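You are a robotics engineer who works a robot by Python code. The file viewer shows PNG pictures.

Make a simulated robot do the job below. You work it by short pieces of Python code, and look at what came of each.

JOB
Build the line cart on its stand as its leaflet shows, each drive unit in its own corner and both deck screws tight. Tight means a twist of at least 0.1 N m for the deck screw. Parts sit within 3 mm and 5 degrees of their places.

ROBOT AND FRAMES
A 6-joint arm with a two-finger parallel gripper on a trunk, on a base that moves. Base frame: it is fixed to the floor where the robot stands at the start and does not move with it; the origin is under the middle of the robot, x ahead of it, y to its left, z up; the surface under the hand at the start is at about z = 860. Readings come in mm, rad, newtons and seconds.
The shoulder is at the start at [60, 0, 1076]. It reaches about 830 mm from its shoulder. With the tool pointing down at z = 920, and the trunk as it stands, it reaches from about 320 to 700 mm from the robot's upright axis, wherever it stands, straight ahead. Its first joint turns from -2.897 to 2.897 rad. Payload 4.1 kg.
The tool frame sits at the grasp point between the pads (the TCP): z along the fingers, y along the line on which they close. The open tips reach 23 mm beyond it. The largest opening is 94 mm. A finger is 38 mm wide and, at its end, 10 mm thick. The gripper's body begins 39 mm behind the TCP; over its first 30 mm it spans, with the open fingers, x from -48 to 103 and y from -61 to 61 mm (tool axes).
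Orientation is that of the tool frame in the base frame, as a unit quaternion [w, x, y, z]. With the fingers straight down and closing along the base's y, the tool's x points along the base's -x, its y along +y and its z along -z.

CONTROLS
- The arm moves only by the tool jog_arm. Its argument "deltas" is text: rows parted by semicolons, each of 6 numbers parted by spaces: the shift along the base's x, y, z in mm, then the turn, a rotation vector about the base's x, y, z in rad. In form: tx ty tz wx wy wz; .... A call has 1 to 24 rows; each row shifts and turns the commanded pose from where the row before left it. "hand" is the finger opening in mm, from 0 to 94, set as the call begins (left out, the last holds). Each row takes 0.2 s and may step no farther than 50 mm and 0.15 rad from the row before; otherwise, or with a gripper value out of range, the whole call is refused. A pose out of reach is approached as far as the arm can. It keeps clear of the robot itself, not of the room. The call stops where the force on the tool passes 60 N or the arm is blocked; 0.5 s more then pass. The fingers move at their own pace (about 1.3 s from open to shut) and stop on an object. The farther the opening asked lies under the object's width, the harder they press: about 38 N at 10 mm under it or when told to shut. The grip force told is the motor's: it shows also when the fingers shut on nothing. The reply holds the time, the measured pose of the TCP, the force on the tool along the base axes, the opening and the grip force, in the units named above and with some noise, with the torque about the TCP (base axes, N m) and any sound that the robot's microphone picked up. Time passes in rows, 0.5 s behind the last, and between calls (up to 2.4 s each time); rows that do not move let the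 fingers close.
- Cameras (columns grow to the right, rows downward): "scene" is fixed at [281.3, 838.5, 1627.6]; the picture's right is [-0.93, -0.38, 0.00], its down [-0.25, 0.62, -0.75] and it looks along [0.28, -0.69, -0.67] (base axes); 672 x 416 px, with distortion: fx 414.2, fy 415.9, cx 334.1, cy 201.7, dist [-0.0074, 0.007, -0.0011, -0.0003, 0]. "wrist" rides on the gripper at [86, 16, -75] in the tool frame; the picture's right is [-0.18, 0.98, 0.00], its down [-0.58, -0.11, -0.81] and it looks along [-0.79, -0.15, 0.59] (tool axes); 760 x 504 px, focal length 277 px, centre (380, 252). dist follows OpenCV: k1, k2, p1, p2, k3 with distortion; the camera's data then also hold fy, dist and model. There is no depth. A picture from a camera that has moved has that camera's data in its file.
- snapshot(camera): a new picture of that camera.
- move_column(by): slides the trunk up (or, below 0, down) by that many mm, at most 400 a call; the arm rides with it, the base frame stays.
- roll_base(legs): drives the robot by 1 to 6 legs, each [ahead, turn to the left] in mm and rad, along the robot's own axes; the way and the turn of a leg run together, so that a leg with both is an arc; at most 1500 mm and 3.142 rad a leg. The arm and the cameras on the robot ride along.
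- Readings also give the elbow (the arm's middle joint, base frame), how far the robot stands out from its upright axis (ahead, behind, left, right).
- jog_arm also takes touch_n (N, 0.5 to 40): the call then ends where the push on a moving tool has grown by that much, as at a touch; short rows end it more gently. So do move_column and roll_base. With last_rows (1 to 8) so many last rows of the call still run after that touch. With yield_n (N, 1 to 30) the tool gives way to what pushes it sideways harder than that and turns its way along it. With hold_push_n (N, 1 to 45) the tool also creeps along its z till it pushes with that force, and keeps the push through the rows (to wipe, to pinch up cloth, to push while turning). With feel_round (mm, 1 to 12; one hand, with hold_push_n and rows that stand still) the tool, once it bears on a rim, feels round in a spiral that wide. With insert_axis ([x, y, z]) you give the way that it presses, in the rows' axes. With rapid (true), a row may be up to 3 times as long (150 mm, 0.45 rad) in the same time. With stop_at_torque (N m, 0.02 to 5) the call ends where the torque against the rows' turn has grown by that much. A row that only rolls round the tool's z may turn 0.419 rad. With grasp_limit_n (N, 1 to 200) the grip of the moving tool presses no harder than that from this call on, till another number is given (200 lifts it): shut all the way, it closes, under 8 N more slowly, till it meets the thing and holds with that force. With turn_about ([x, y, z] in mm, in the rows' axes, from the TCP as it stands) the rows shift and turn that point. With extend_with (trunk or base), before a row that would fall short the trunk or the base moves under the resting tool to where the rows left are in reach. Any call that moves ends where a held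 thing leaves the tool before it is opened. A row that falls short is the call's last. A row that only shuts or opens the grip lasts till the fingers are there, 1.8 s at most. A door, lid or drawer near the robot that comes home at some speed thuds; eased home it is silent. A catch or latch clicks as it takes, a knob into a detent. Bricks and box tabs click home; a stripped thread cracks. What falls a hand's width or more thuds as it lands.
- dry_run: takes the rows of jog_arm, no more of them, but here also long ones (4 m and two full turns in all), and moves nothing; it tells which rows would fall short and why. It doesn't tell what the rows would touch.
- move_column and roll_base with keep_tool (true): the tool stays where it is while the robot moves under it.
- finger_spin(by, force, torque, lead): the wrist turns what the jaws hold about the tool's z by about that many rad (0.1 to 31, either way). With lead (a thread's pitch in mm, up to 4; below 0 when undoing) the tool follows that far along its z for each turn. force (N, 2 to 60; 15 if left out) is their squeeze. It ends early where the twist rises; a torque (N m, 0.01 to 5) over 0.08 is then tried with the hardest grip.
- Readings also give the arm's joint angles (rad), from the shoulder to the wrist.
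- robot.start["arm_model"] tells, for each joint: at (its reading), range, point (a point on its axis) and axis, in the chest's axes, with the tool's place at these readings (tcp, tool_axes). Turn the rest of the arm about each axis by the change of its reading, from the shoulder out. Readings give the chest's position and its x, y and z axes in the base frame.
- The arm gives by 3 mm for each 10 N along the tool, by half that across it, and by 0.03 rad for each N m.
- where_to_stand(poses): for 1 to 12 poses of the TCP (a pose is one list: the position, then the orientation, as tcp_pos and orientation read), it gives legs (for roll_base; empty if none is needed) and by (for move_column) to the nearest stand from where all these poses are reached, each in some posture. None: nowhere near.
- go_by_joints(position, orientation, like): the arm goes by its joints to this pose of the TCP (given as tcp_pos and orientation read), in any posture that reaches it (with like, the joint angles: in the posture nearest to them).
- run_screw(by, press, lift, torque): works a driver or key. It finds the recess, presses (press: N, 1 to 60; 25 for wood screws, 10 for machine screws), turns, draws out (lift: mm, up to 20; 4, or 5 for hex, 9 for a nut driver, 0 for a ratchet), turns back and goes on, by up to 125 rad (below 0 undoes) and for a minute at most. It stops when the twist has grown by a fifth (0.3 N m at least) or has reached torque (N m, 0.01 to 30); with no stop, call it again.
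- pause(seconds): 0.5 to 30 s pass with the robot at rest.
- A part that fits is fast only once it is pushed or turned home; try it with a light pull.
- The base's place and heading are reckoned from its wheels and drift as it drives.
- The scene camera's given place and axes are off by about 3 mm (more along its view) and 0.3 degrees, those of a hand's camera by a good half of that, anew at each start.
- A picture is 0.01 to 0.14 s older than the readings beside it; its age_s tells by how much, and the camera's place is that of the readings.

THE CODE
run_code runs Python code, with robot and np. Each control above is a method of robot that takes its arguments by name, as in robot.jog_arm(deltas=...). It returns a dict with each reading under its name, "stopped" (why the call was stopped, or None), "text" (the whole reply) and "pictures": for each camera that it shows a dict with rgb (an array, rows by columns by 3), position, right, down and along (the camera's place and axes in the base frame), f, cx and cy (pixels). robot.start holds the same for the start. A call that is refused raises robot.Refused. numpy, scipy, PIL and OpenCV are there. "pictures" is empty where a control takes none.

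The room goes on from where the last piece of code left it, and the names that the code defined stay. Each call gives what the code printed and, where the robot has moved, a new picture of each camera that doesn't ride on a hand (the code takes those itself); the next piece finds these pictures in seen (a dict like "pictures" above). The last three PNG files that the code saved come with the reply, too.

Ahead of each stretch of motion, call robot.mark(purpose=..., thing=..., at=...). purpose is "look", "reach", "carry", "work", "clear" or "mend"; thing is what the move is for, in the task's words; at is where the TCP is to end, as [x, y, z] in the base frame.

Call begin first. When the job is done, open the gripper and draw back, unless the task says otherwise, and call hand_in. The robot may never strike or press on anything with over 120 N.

Request:
begin()

```text
The code runs in /workdir/runs/start0.
t: 0.0
tcp_pos: [402.7, -74.4, 1211.9]
orientation: [0.0, 0.001, 1.0, 0.001]
contact_force: [-0.1, 0.4, -1.0]
moment: [0.02, -0.01, 0.02]
finger_gap: 94.4
gripper_force: 0.1
joint angles: [0.211, -0.079, 0.0, 1.758, 0.0, 1.463, -0.211]
elbow: [73.7, -0.7, 1389.2]
trunk travel left (down, up): [-506.0, 84.0]
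robot x, y, heading: [2.0, 3.6, -0.001]
stands out: [451.0, 255.0, 272.0, 268.0]
chest position: [-0.9, -0.4, 1075.6]
chest axes: [[1.0, 0.0, 0.0], [0.0, 1.0, 0.0], [0.0, 0.0, 1.0]]
at 0 s; pictures: scene
```

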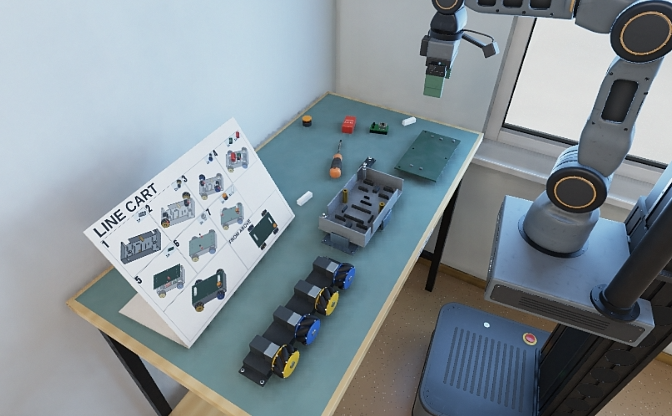

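```python
from PIL import Image
import cv2, json
print({k:v for k,v in robot.start.items() if k not in('pictures','text')})
s=robot.snapshot(camera='scene'); w=robot.snapshot(camera='wrist')
print(s['text']); print(w['text'])
S0=s['pictures']['scene']; W0=w['pictures']['wrist']
print({k:v for k,v in W0.items() if k!='rgb'}); print({k:v for k,v in S0.items() if k!='rgb'})
Image.fromarray(S0['rgb']).resize((2016,1248),Image.LANCZOS).save('s0.png')
Image.fromarray(W0['rgb']).resize((1520,1008),Image.LANCZOS).save('w0.png')
```

```text
{'stopped': None, 't': 0.0, 'tcp_pos': [402.7, -74.4, 1211.9], 'orientation': [0.0, 0.001, 1.0, 0.001], 'contact_force': [-0.1, 0.4, -1.0], 'moment': [0.02, -0.01, 0.02], 'finger_gap': 94.4, 'gripper_force': 0.1, 'joint angles': [0.211, -0.079, 0.0, 1.758, 0.0, 1.463, -0.211], 'elbow': [73.7, -0.7, 1389.2], 'trunk travel left (down, up)': [-506.0, 84.0], 'robot x, y, heading': [2.0, 3.6, -0.001], 'stands out': [451.0, 255.0, 272.0, 268.0], 'chest position': [-0.9, -0.4, 1075.6], 'chest axes': [[1.0, 0.0, 0.0], [0.0, 1.0, 0.0], [0.0, 0.0, 1.0]], 'arm_model': {'at': [0.21188, -0.07784, 0.0, 1.75772, 0.00035, 1.46241, -0.21066], 'range': [[-2.86234, 2.86234], [-1.46608, 2.05949], [0.0, 0.0], [0.03491, 2.56563], [-2.86234, 2.86234], [-2.00713, 2.00713], [-3.00197, 3.00197]], 'point': [[60.0, 0.0, -160.8], [60.0, 0.0, 0.1], [52.9, 1.5, 93.4], [71.6, -2.6, 314.1], [180.2, -25.9, 338.4], [402.8, -73.8, 313.4], [402.8, -73.7, 243.4]], 'axis': [[0.0, 0.0, -1.0], [0.2103, 0.9776, 0.0], [0.0, 0.0, 0.0], [0.2103, 0.9776, 0.0], [0.9718, -0.209, -0.109], [0.2103, 0.9776, 0.0003], [-0.0007, 0.0005, -1.0]], 'slides': [False, False, False, False, False, False, False], 'tcp': [402.7, -73.7, 136.4], 'tool_axes': [[-1.0, 0.0011, 0.0007], [0.0011, 1.0, 0.0005], [-0.0007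, 0.0005, -1.0]]}}
taken
taken
{'position': array([ 314.4,  -57.3, 1286.7]), 'right': array([ 1.841e-01,  9.829e-01, -1.000e-04]), 'down': array([ 0.5822, -0.109 ,  0.8056]), 'along': array([ 0.7918, -0.1484, -0.5924]), 'f': 277.2, 'cx': 380.0, 'cy': 252.0, 'age_s': 0.043}
{'position': array([ 281.3,  838.5, 1627.6]), 'right': array([-0.9257, -0.3784,  0.    ]), 'down': array([-0.2521,  0.6166, -0.7458]), 'along': array([ 0.2822, -0.6904, -0.6661]), 'f': 414.2, 'cx': 334.1, 'cy': 201.7, 'fy': 415.9, 'dist': array([-0.0074,  0.007 , -0.0011, -0.0003,  0.    ]), 'model': 'radial', 'age_s': 0.103}
at 0 s; pictures: w0.png
```

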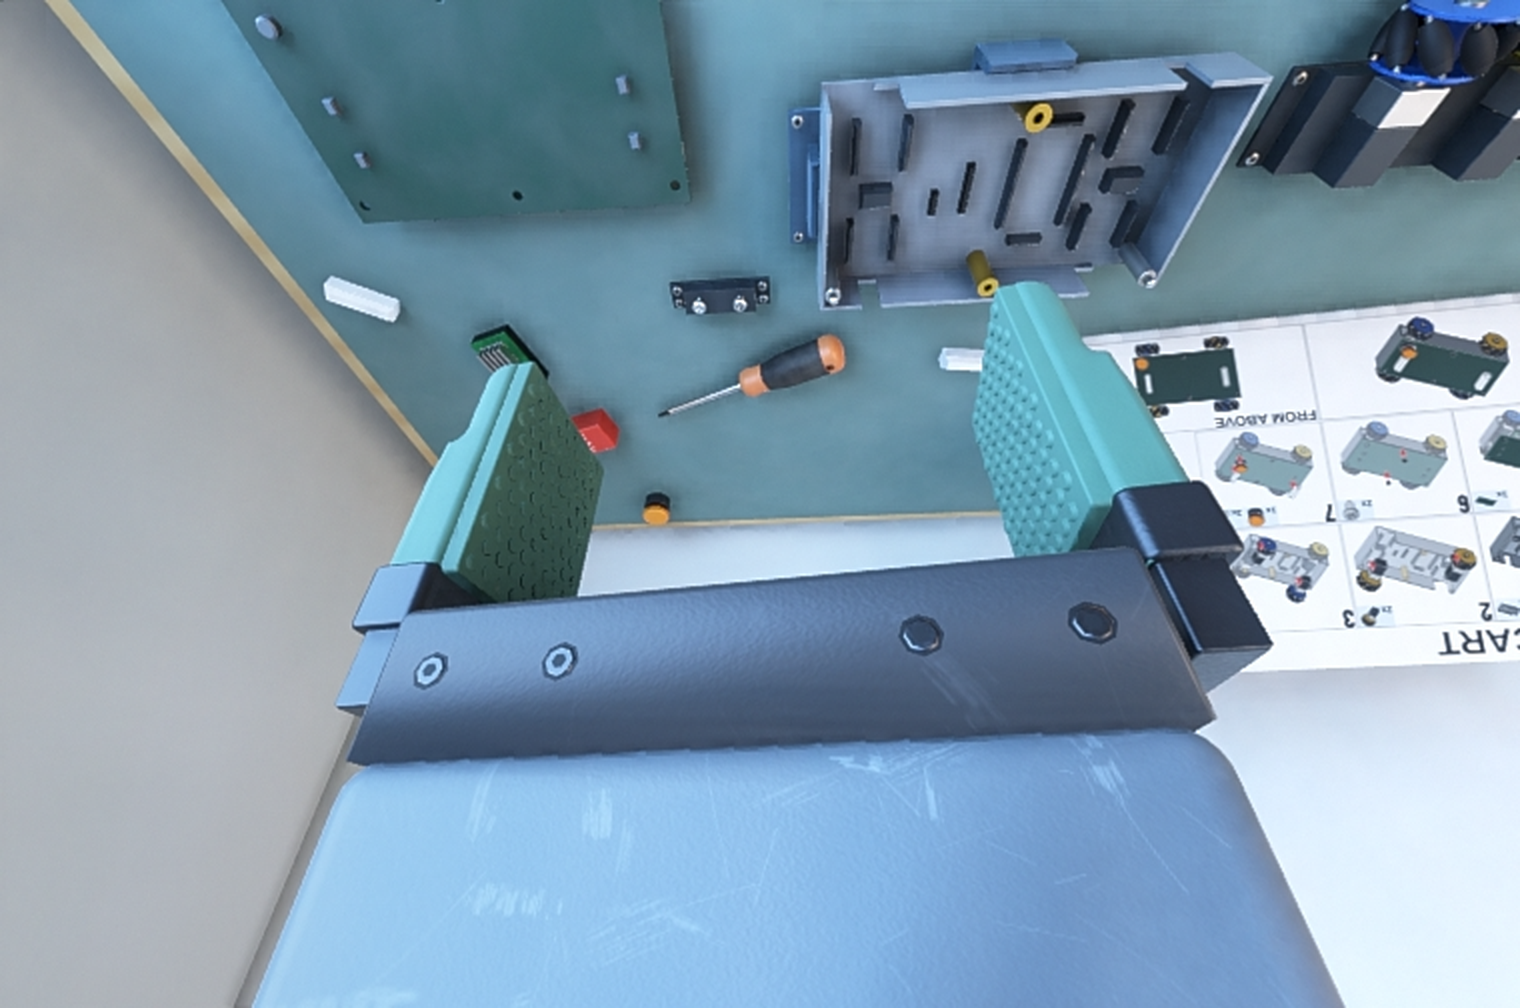

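View /workdir/runs/start0/s0.png

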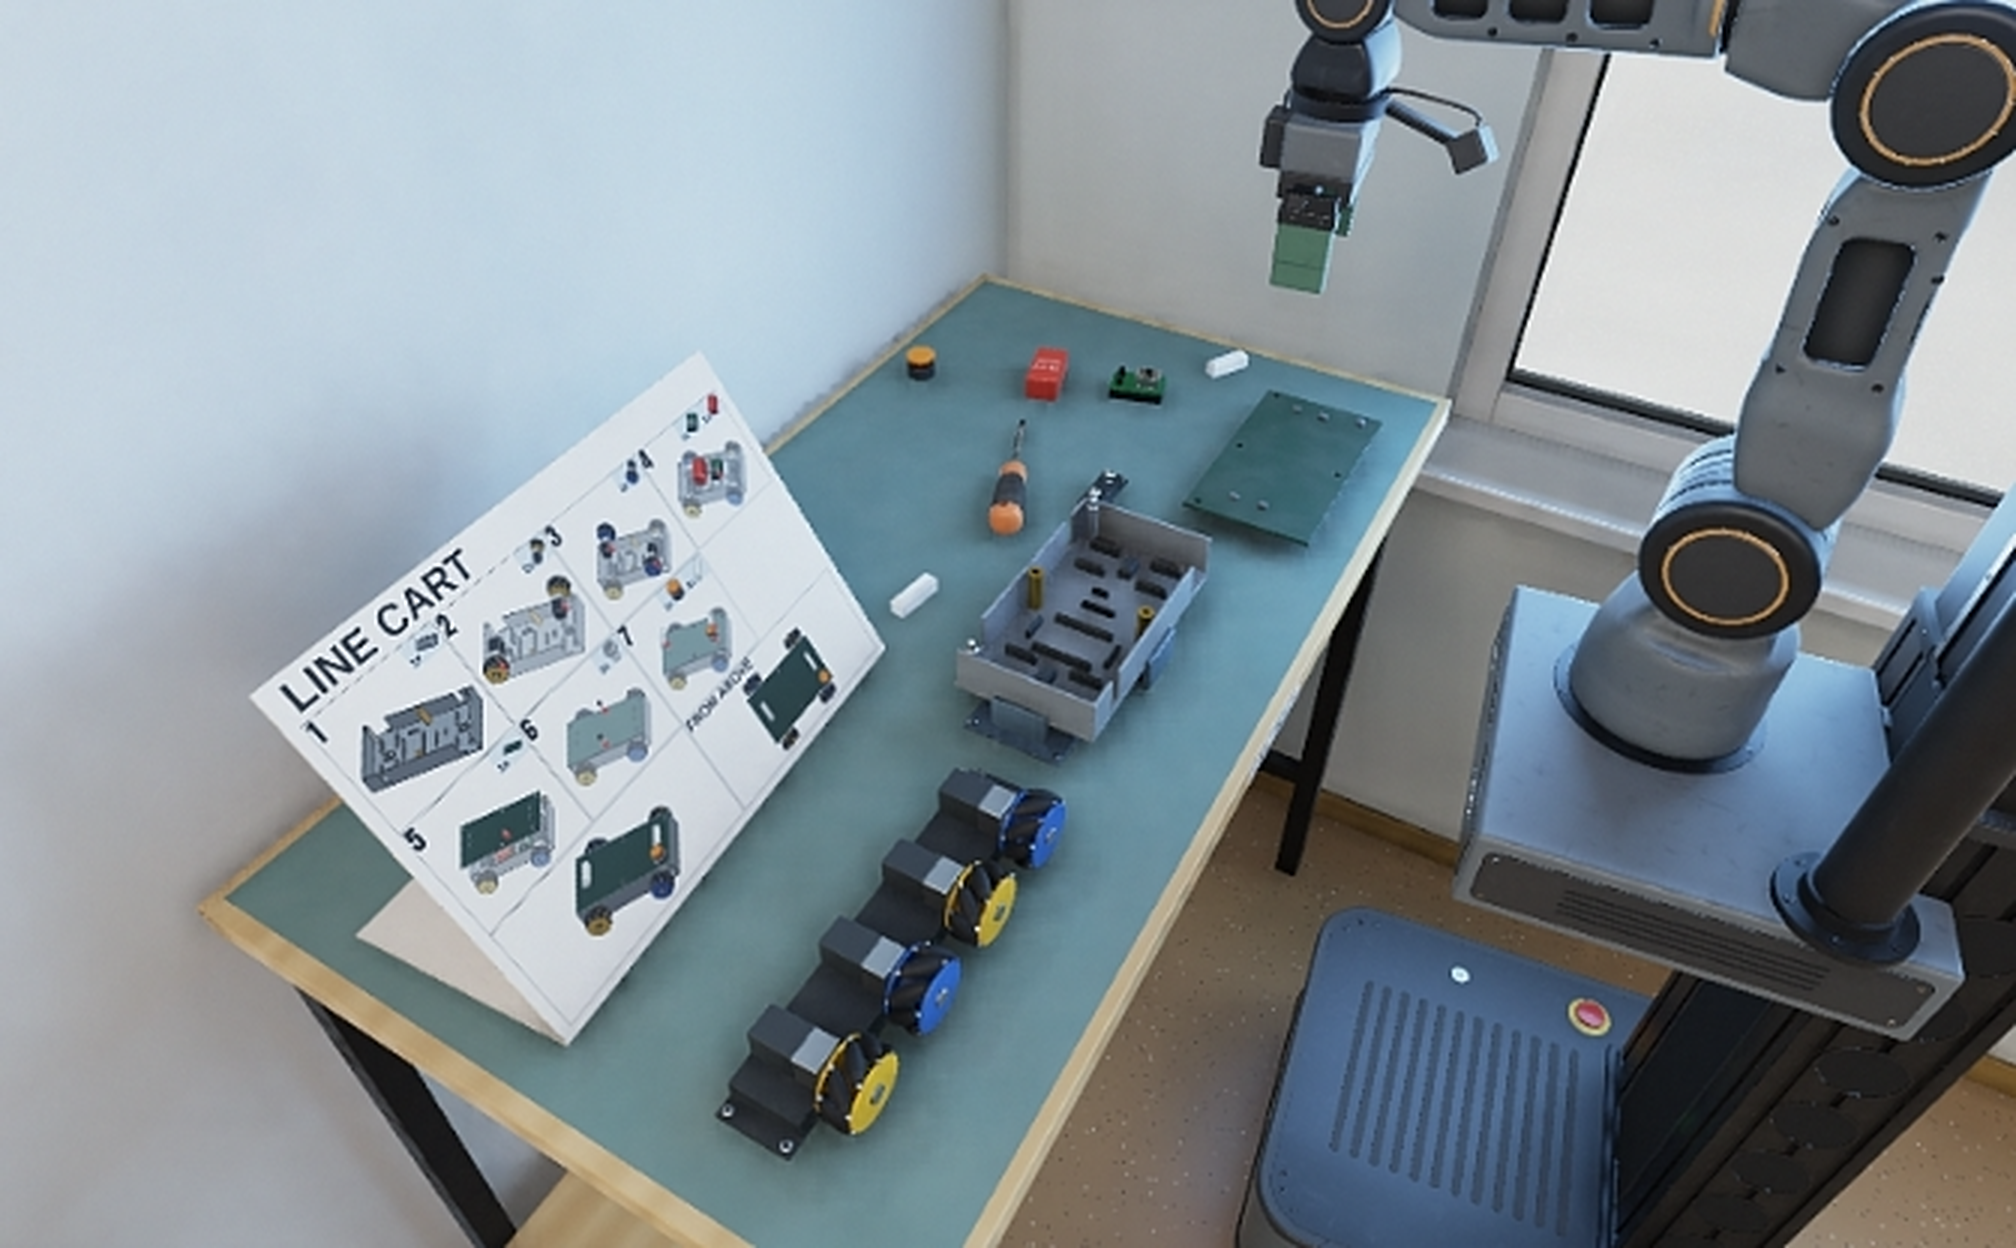

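```python
from scipy.spatial.transform import Rotation as Rot
np.set_printoptions(precision=2,suppress=True,linewidth=150)
def snap(cam='wrist',n=1):
    ps=[robot.snapshot(camera=cam)['pictures'][cam] for _ in range(n)]
    P=dict(ps[-1]); 
    P['rgb']=np.mean([p['rgb'].astype(np.float32) for p in ps],0).round().clip(0,255).astype(np.uint8)
    for k in ('position','right','down','along'): P[k]=np.mean([np.array(p[k],float) for p in ps],0)
    return P
def camR(P):
    M=np.array([P['right'],P['down'],P['along']],float)
    u,_,vt=np.linalg.svd(M); return u@vt
def proj(P,X):
    X=np.asarray(X,float); c=(X-P['position'])@camR(P).T
    x=c[...,0]/c[...,2]; y=c[...,1]/c[...,2]
    if 'dist' in P:
        k1,k2,p1,p2,k3=P['dist']; r2=x*x+y*y; f=1+k1*r2+k2*r2*r2+k3*r2**3
        x,y=x*f+2*p1*x*y+p2*(r2+2*x*x), y*f+p1*(r2+2*y*y)+2*p2*x*y
    u=np.stack([P['f']*x+P['cx'],P.get('fy',P['f'])*y+P['cy']],-1)
    u[c[...,2]<=0]=-1e4
    return u
def ray(P,uv):
    if 'dist' in P:
        K=np.array([[P['f'],0,P['cx']],[0,P['fy'],P['cy']],[0,0,1]])
        x,y=cv2.undistortPoints(np.array([[uv]],float),K,np.array(P['dist']))[0,0]
    else: x=(uv[0]-P['cx'])/P['f']; y=(uv[1]-P['cy'])/P['f']
    d=camR(P).T@np.array([x,y,1]); return d/np.linalg.norm(d)
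def hit(P,uv,z):
    d=ray(P,uv); o=np.array(P['position'],float); return o+d*(z-o[2])/d[2]
def tri(obs):
    A=np.zeros((3,3));b=np.zeros(3)
    for P,uv in obs:
        d=ray(P,uv);M=np.eye(3)-np.outer(d,d);A+=M;b+=M@P['position']
    X=np.linalg.solve(A,b); return X,[ (proj(P,X[None])[0]-uv).round(1).tolist() for P,uv in obs]
PO=0.5 # pixel coords measured from picture's corner
def rect(P,o,u,v,w,h,s):
    a,b=np.meshgrid((np.arange(int(w*s))+.5)/s,(np.arange(int(h*s))+.5)/s)
    X=np.array(o,float)+a[...,None]*np.array(u,float)+b[...,None]*np.array(v,float)
    m=(proj(P,X)-PO).astype(np.float32)
    return cv2.remap(P['rgb'],m[...,0],m[...,1],cv2.INTER_CUBIC)
def ortho(P,x0,x1,y0,y1,z,s,name=None,g=10):
    # up=+x, left=+y
    im=rect(P,[x1,y1,z],[0,-1,0],[-1,0,0],y1-y0,x1-x0,s).copy()
    if g:
        ov=im.copy()
        for x in np.arange(np.ceil(x0/g)*g,x1,g):
            r=int((x1-x)*s); cv2.line(ov,(0,r),(im.shape[1],r),(255,255,0),1)
        for y in np.arange(np.ceil(y0/g)*g,y1,g):
            c=int((y1-y)*s); cv2.line(ov,(c,0),(c,im.shape[0]),(255,255,0),1)
        im=cv2.addWeighted(im,.8,ov,.2,0)
        for x in np.arange(np.ceil(x0/g)*g,x1,g): cv2.putText(im,'%d'%x,(0,int((x1-x)*s)),0,.45,(255,0,0),1)
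        for y in np.arange(np.ceil(y0/g)*g,y1,g): cv2.putText(im,'%d'%y,(int((y1-y)*s),12),0,.45,(255,0,0),1)
    if name: Image.fromarray(im).save(name)
    return im
def crop(P,u0,v0,u1,v1,s,name=None,pts=None,g=10):
    im=cv2.resize(P['rgb'][v0:v1,u0:u1],None,fx=s,fy=s,interpolation=cv2.INTER_CUBIC)
    if g:
        for u in range(-(-u0//g)*g,u1,g):
            c=int((u-u0)*s); cv2.line(im,(c,0),(c,8),(255,0,0),1); cv2.putText(im,str(u),(c+2,20),0,.4,(255,0,0),1)
        for v in range(-(-v0//g)*g,v1,g):
            c=int((v-v0)*s); cv2.line(im,(0,c),(8,c),(255,0,0),1); cv2.putText(im,str(v),(10,c+4),0,.4,(255,0,0),1)
    if pts is not None:
        for q in proj(P,np.array(pts,float)):
            cv2.drawMarker(im,(int((q[0]-u0)*s),int((q[1]-v0)*s)),(255,0,255),cv2.MARKER_CROSS,10,1)
    if name: Image.fromarray(im).save(name)
    return im
S0=snap('scene',8); W0=snap('wrist',8)
A=hit(S0,(567/3,1044/3),862);B=hit(S0,(884/3,650/3),862);print(A,B)
from scipy.optimize import least_squares
u=(B-A)/np.linalg.norm(B-A); n=np.array([-u[1],u[0],0])
def f(p):
    v=n*p[0]+np.array([0,0,p[1]])
    return np.r_[proj(S0,(A+v)[None])[0]-[250/3,695/3],proj(S0,(B+v)[None])[0]-[699/3,352/3]]
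r=least_squares(f,[100,200]);print(r.x,r.fun)
v=n*r.x[0]+np.array([0,0,r.x[1]]);LH=np.linalg.norm(v);LW=np.linalg.norm(B-A)
LO=A+v;LU=u;LV=-v/LH;print(LO,LU,LV,LW,LH)
Image.fromarray(rect(S0,LO,LU,LV,LW,LH,4)).save('leaf.png')
ortho(S0,200,850,-600,650,860,1.5,'o.png',50)
Image.fromarray(rect(W0,LO,LU,LV,LW,LH,4)).save('leaf2.png')
```

```text
[708.19 558.28 862.  ] [680.41 140.1  862.  ]
[149.14 262.35] [ 0.01  0.41 -0.12 -0.44]
[ 857.01  548.4  1124.35] [-0.07 -1.    0.  ] [-0.49  0.03 -0.87] 419.1077263625978 301.78126182726334
at 0 s; pictures: leaf.png, o.png, leaf2.png
```

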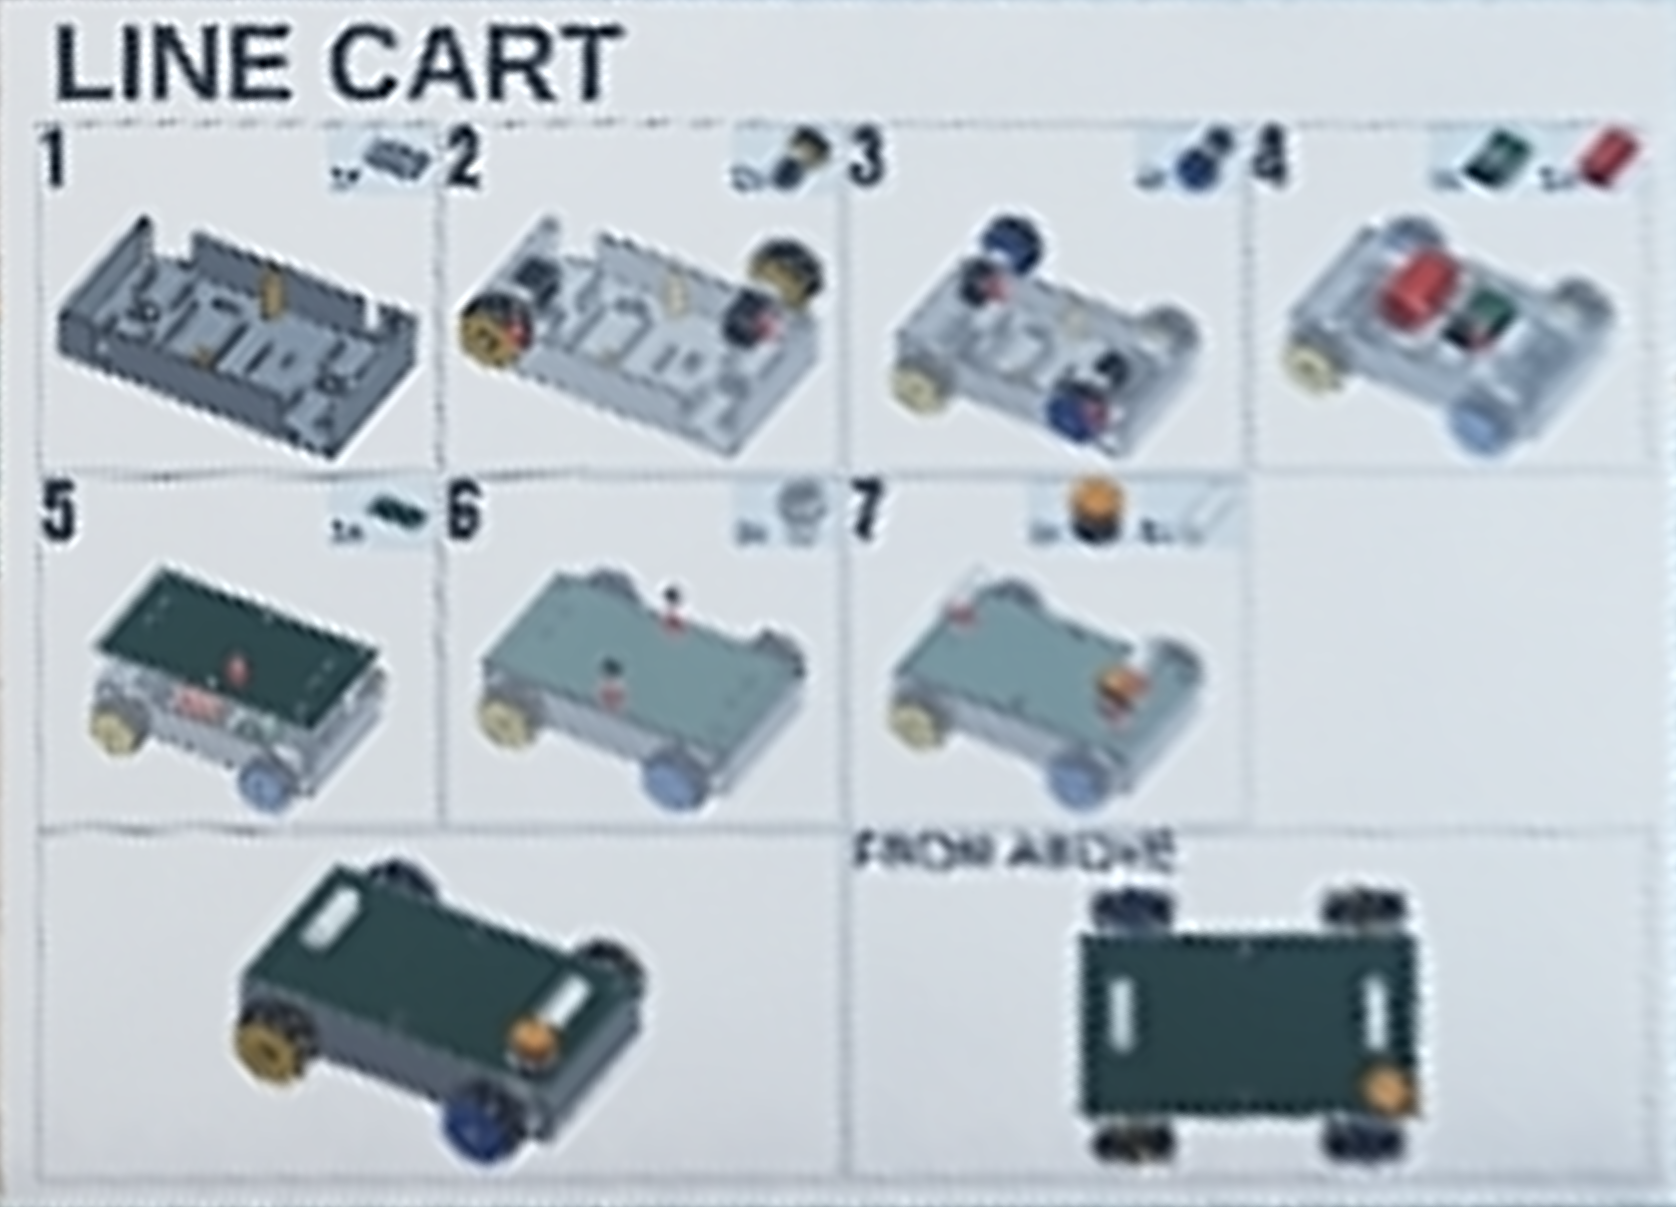

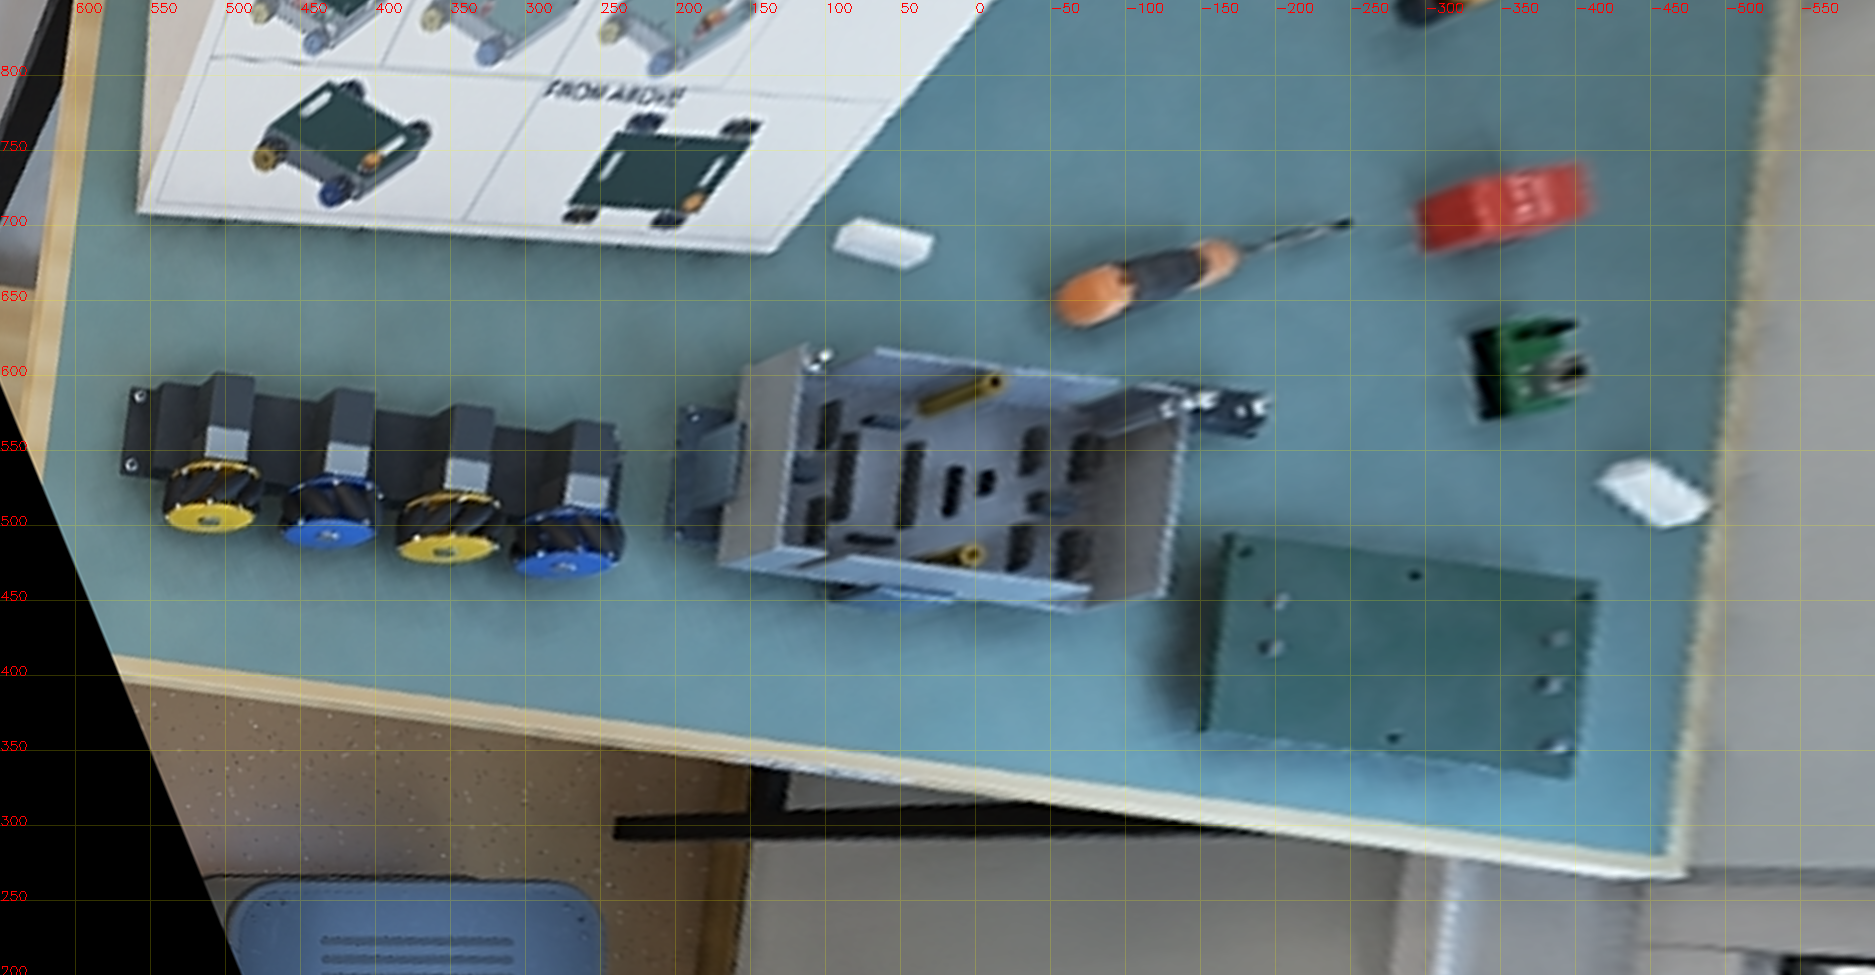

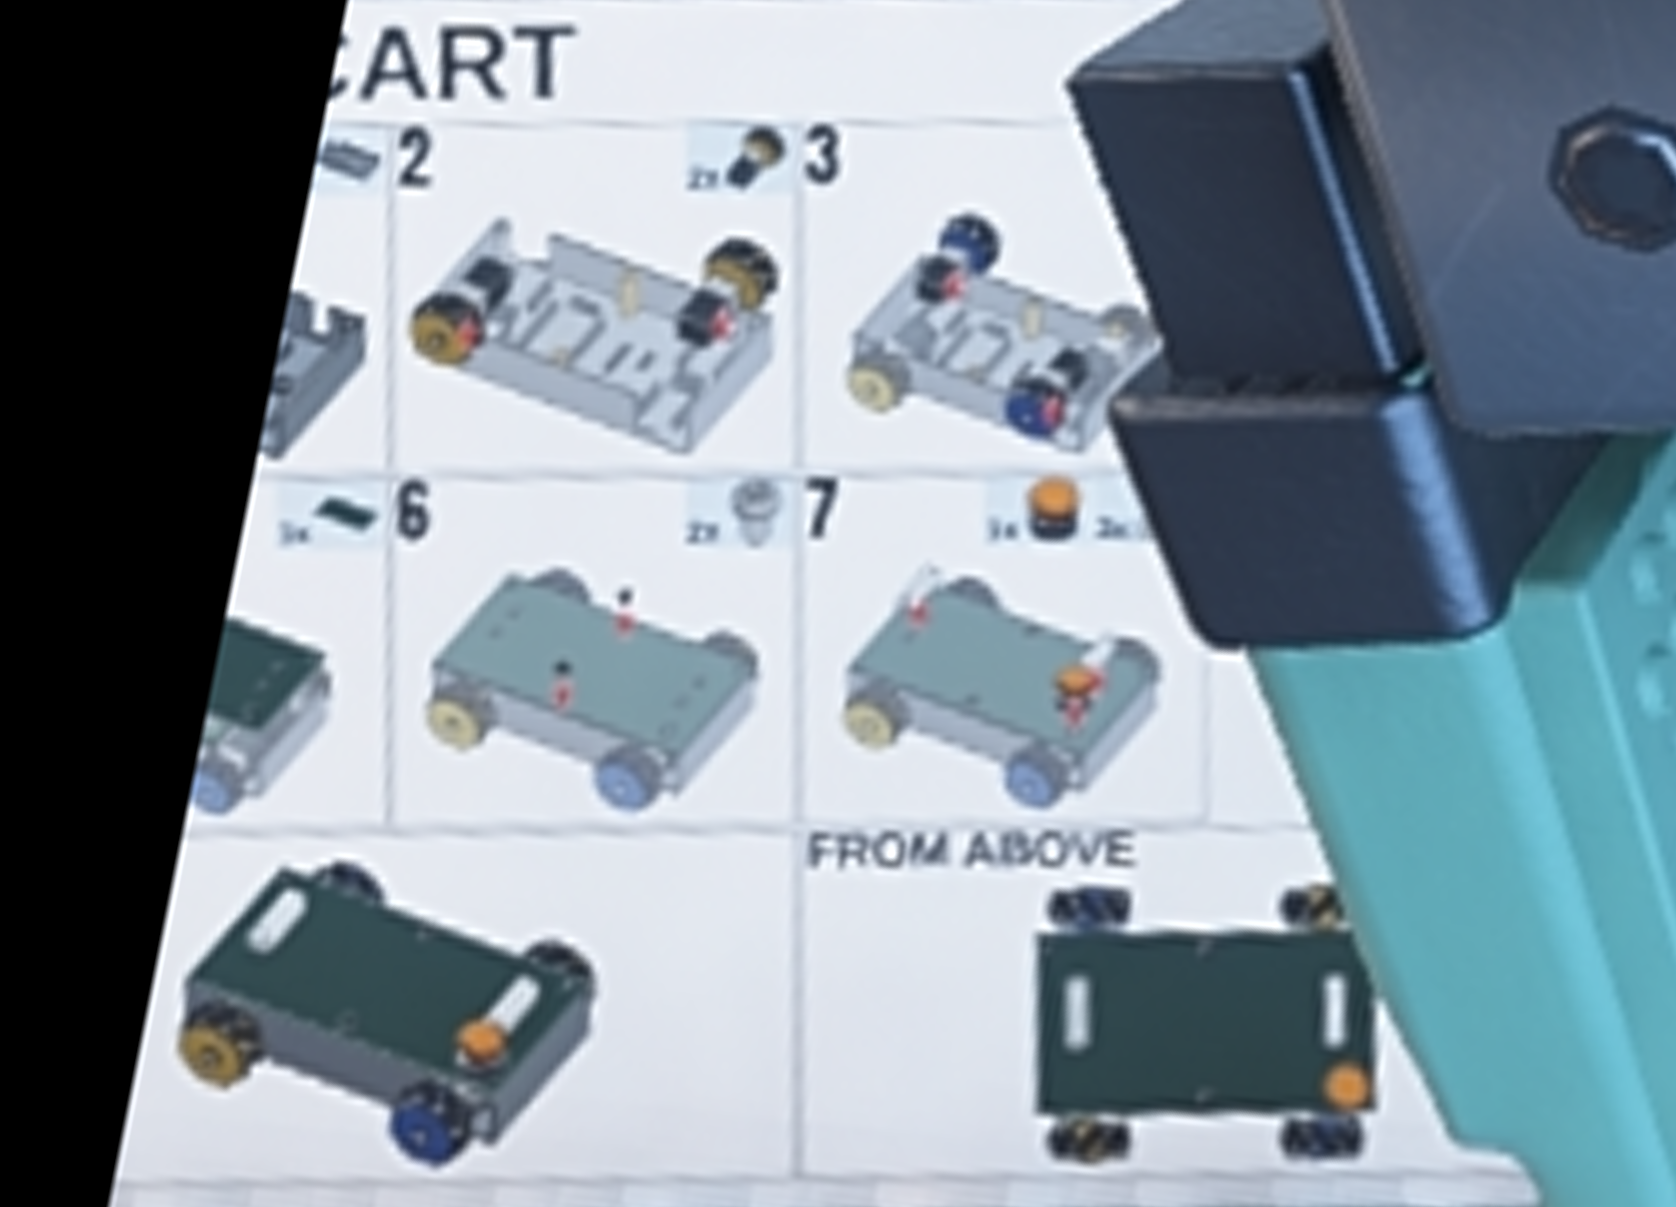

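```python
crop(W0,380,10,660,170,6,'a.png',g=20)
crop(S0,300,140,420,265,11,'b.png')
crop(W0,110,0,430,270,5,'c.png',g=20)
```

```text
at 0 s; pictures: a.png, b.png, c.png
```

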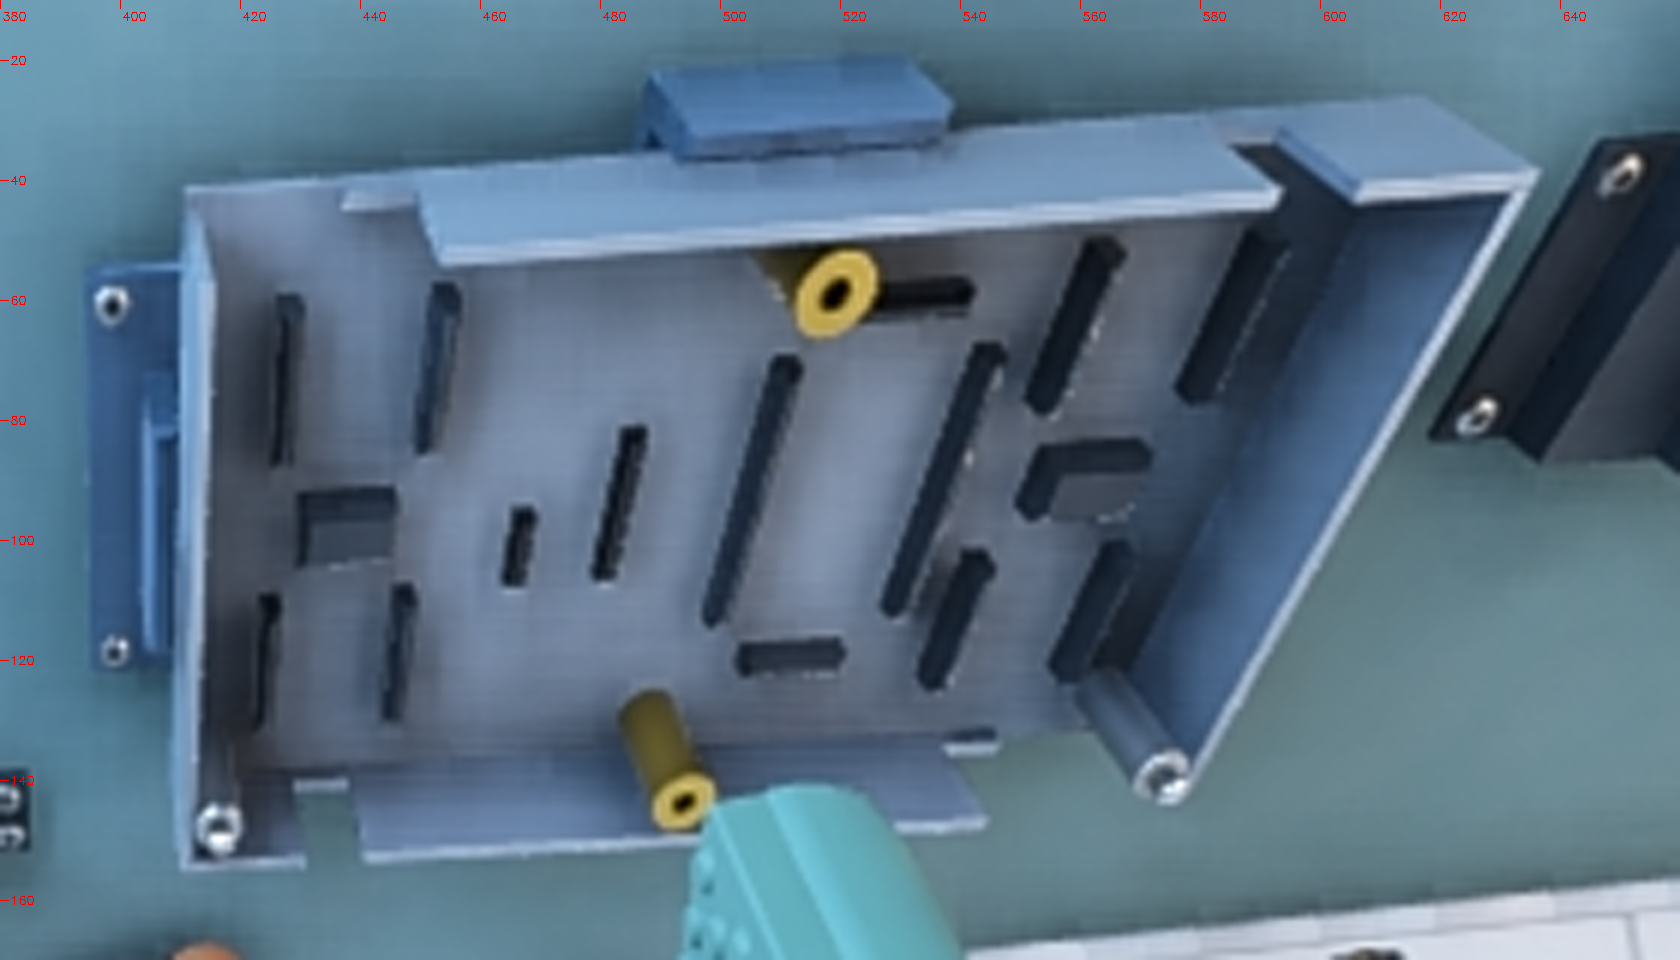

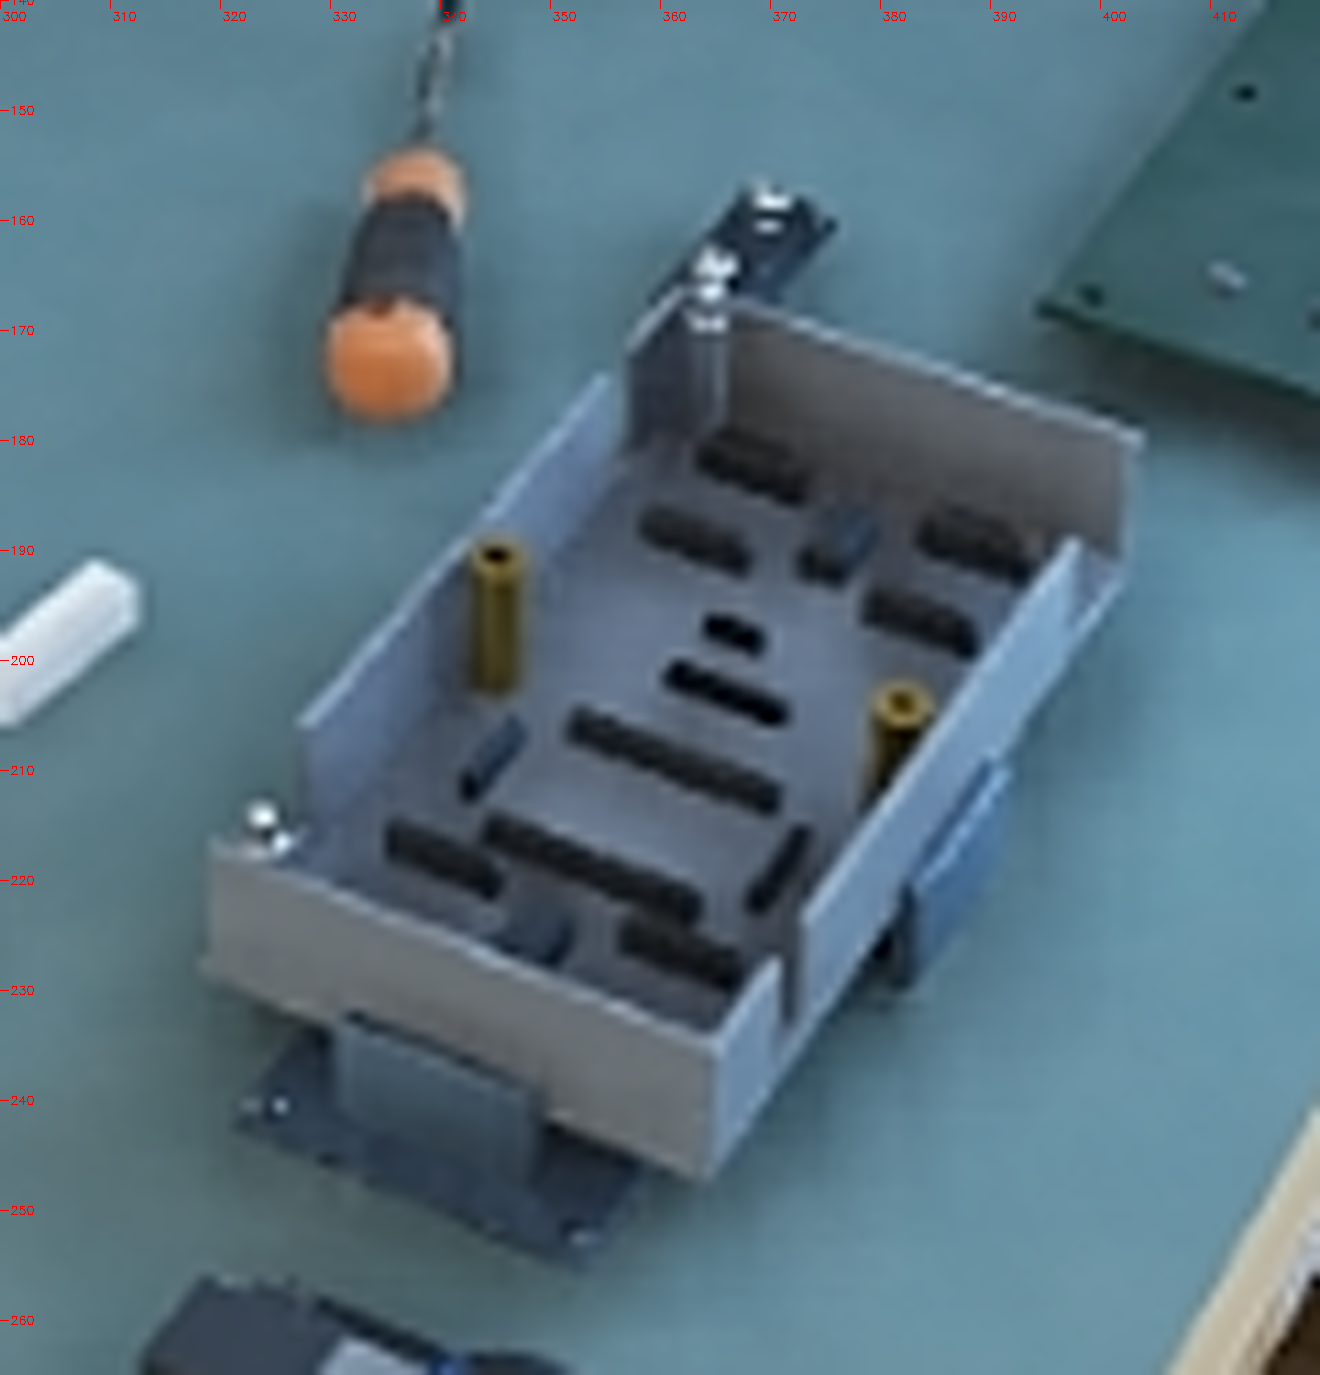

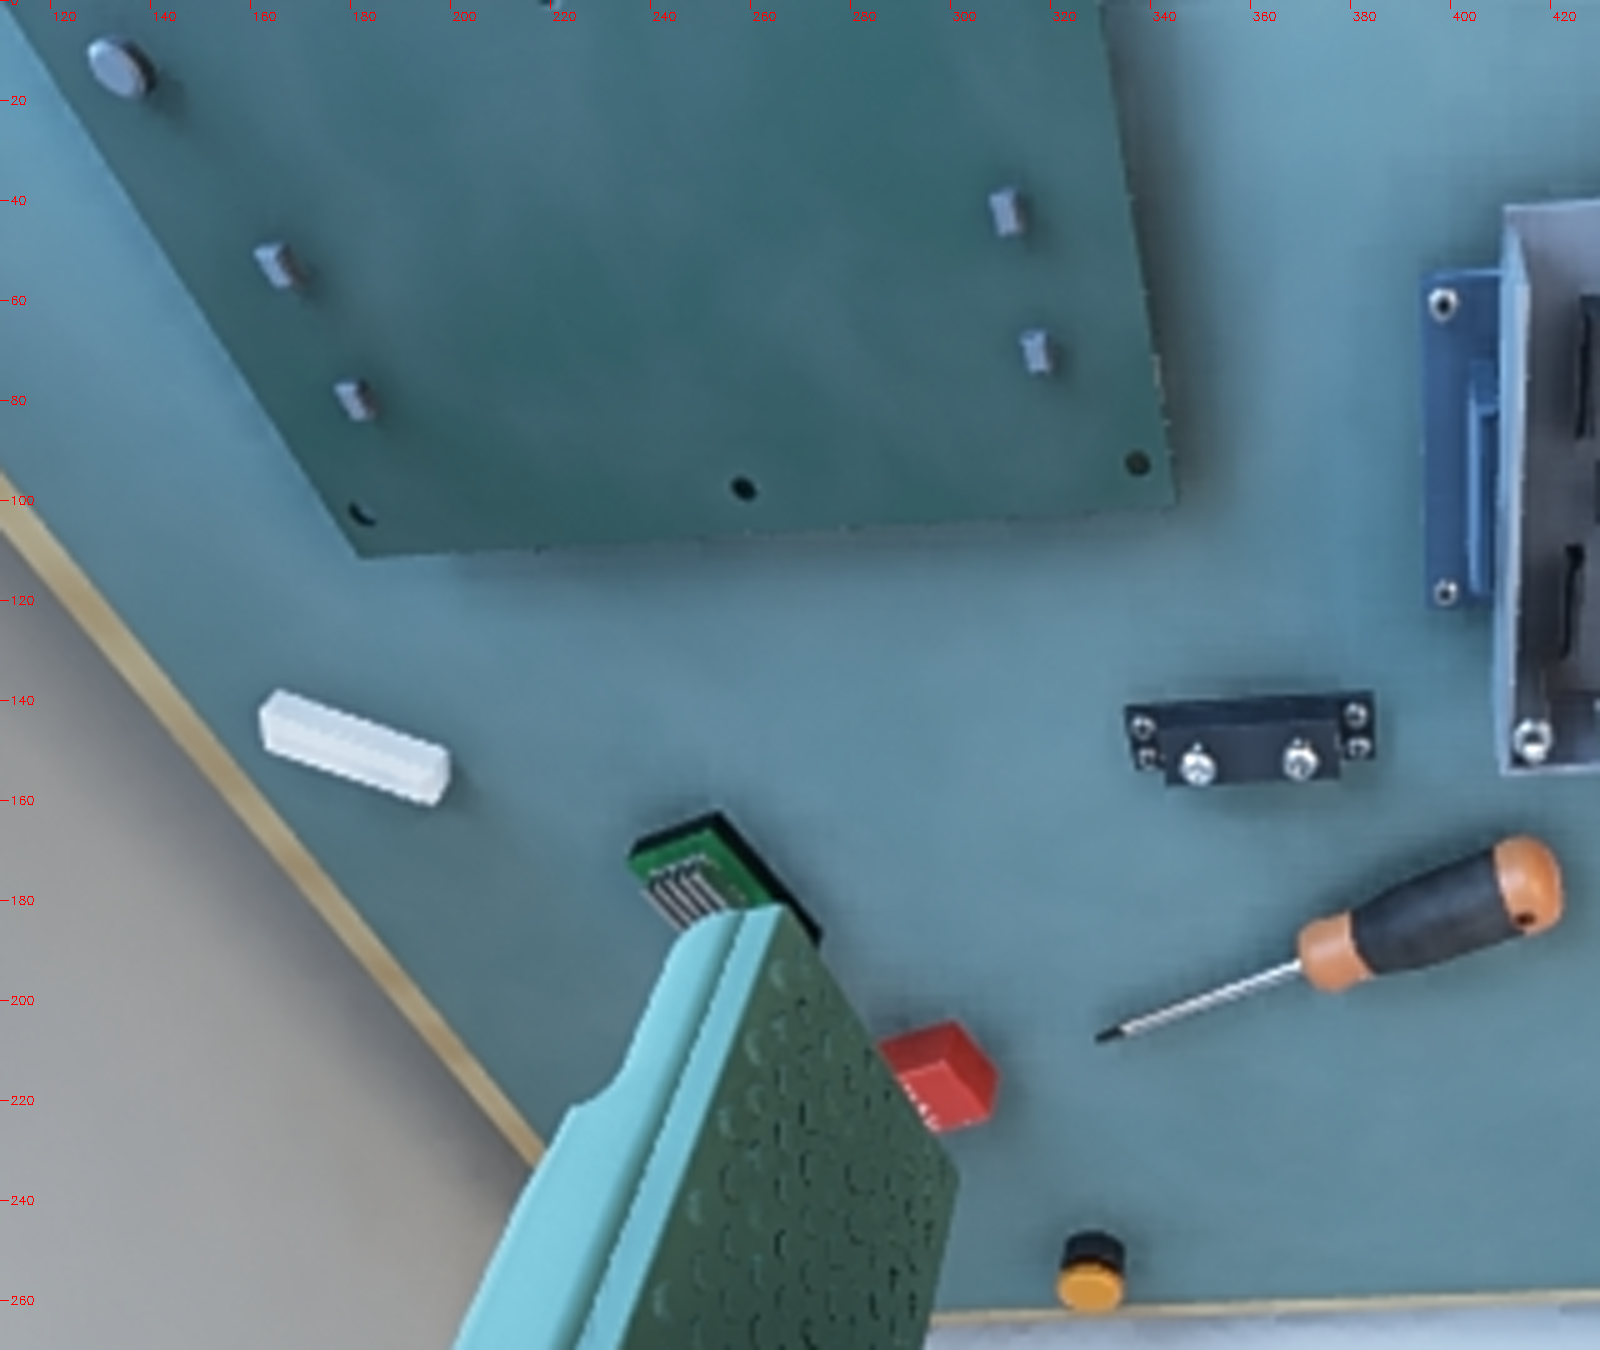

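```python
wa=lambda x,y:(380+x/6,10+y/6); sb=lambda x,y:(300+x/11,140+y/11); wc=lambda x,y:(110+x/5,y/5)
pairs={'postN':(wa(837,292),sb(902,702)),'postF':(wa(684,801),sb(496,554)),
'cornerNL':(wa(1540,172),sb(716,1048)),'cornerNR':(wa(200,280),sb(1143,435)),'cornerFR':(wa(182,868),sb(680,287)),'cornerFL':(wa(1182,803),sb(208,840)),
'wallN_R':(wa(442,258),sb(1074,540)),'wallN_L':(wa(1278,200),sb(808,917)),'wallF_L':(wa(985,824),sb(303,722)),'wallF_R':(wa(364,857),sb(606,375)),
'screwR':(wc(1198,768),sb(770,197)),'screwL':(wc(1301,762),sb(716,265)),'deckholeL':(wc(1138,463),sb(1092,295)),'deckholeM':(wc(744,488),sb(1246,93)),'deckcornerFL':(wc(1176,507),sb(1036,308)),'stud':(wc(1036,352),sb(1225,274)),
'beacon':(wc(1090,1292),(921/3,354/3)),'tip':(wc(1095,1040),(1023/3,420/3))}
for k,(a,b) in pairs.items(): print(k,*tri([(W0,a),(S0,b)]))
crop(S0,230,245,365,392,9,'a.png')
crop(W0,610,0,760,110,9,'b.png')
crop(S0,295,108,470,190,9,'c.png')
```

```text
postN [463.21  74.2  927.21] [[0.0, -0.2], [-0.1, -0.0]]
postF [567.92  60.88 927.28] [[-0.0, 0.2], [0.1, 0.1]]
cornerNL [466.94 193.46 927.13] [[-0.0, 0.1], [0.0, 0.0]]
cornerNR [438.58 -42.75 926.6 ] [[-0.0, -1.2], [-0.3, -0.2]]
cornerFR [564.13 -58.2  925.44] [[0.0, -0.6], [-0.2, -0.2]]
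cornerFL [590.82 177.42 927.82] [[-0.2, 0.7], [0.3, 0.3]]
wallN_R [443.54   1.61 925.97] [[0.1, -1.2], [-0.3, -0.2]]
wallN_L [461.85 148.94 927.65] [[0.2, -0.9], [-0.3, -0.2]]
wallF_L [587.38 132.94 927.52] [[-0.0, 0.1], [0.0, 0.0]]
wallF_R [568.09 -14.11 927.51] [[0.0, -0.5], [-0.2, -0.2]]
screwR [ 570.42 -155.98  886.81] [[-0.0, -0.7], [-0.2, -0.2]]
screwL [ 574.8 -122.4  885.7] [[0.0, -0.9], [-0.3, -0.3]]
deckholeL [ 475.95 -146.61  886.35] [[-0.1, -0.9], [-0.3, -0.2]]
deckholeM [ 461.47 -255.7   886.48] [[-0.3, -1.3], [-0.4, -0.3]]
deckcornerFL [ 489.92 -140.26  882.97] [[-0.1, -1.3], [-0.4, -0.3]]
stud [ 443.87 -163.06  890.83] [[-0.1, -0.7], [-0.2, -0.1]]
beacon [ 842.25 -286.86  892.87] [[0.1, -0.3], [-0.1, -0.2]]
tip [ 696.94 -236.66  870.9 ] [[0.1, -0.6], [-0.2, -0.3]]
at 0 s; pictures: a.png, b.png, c.png
```

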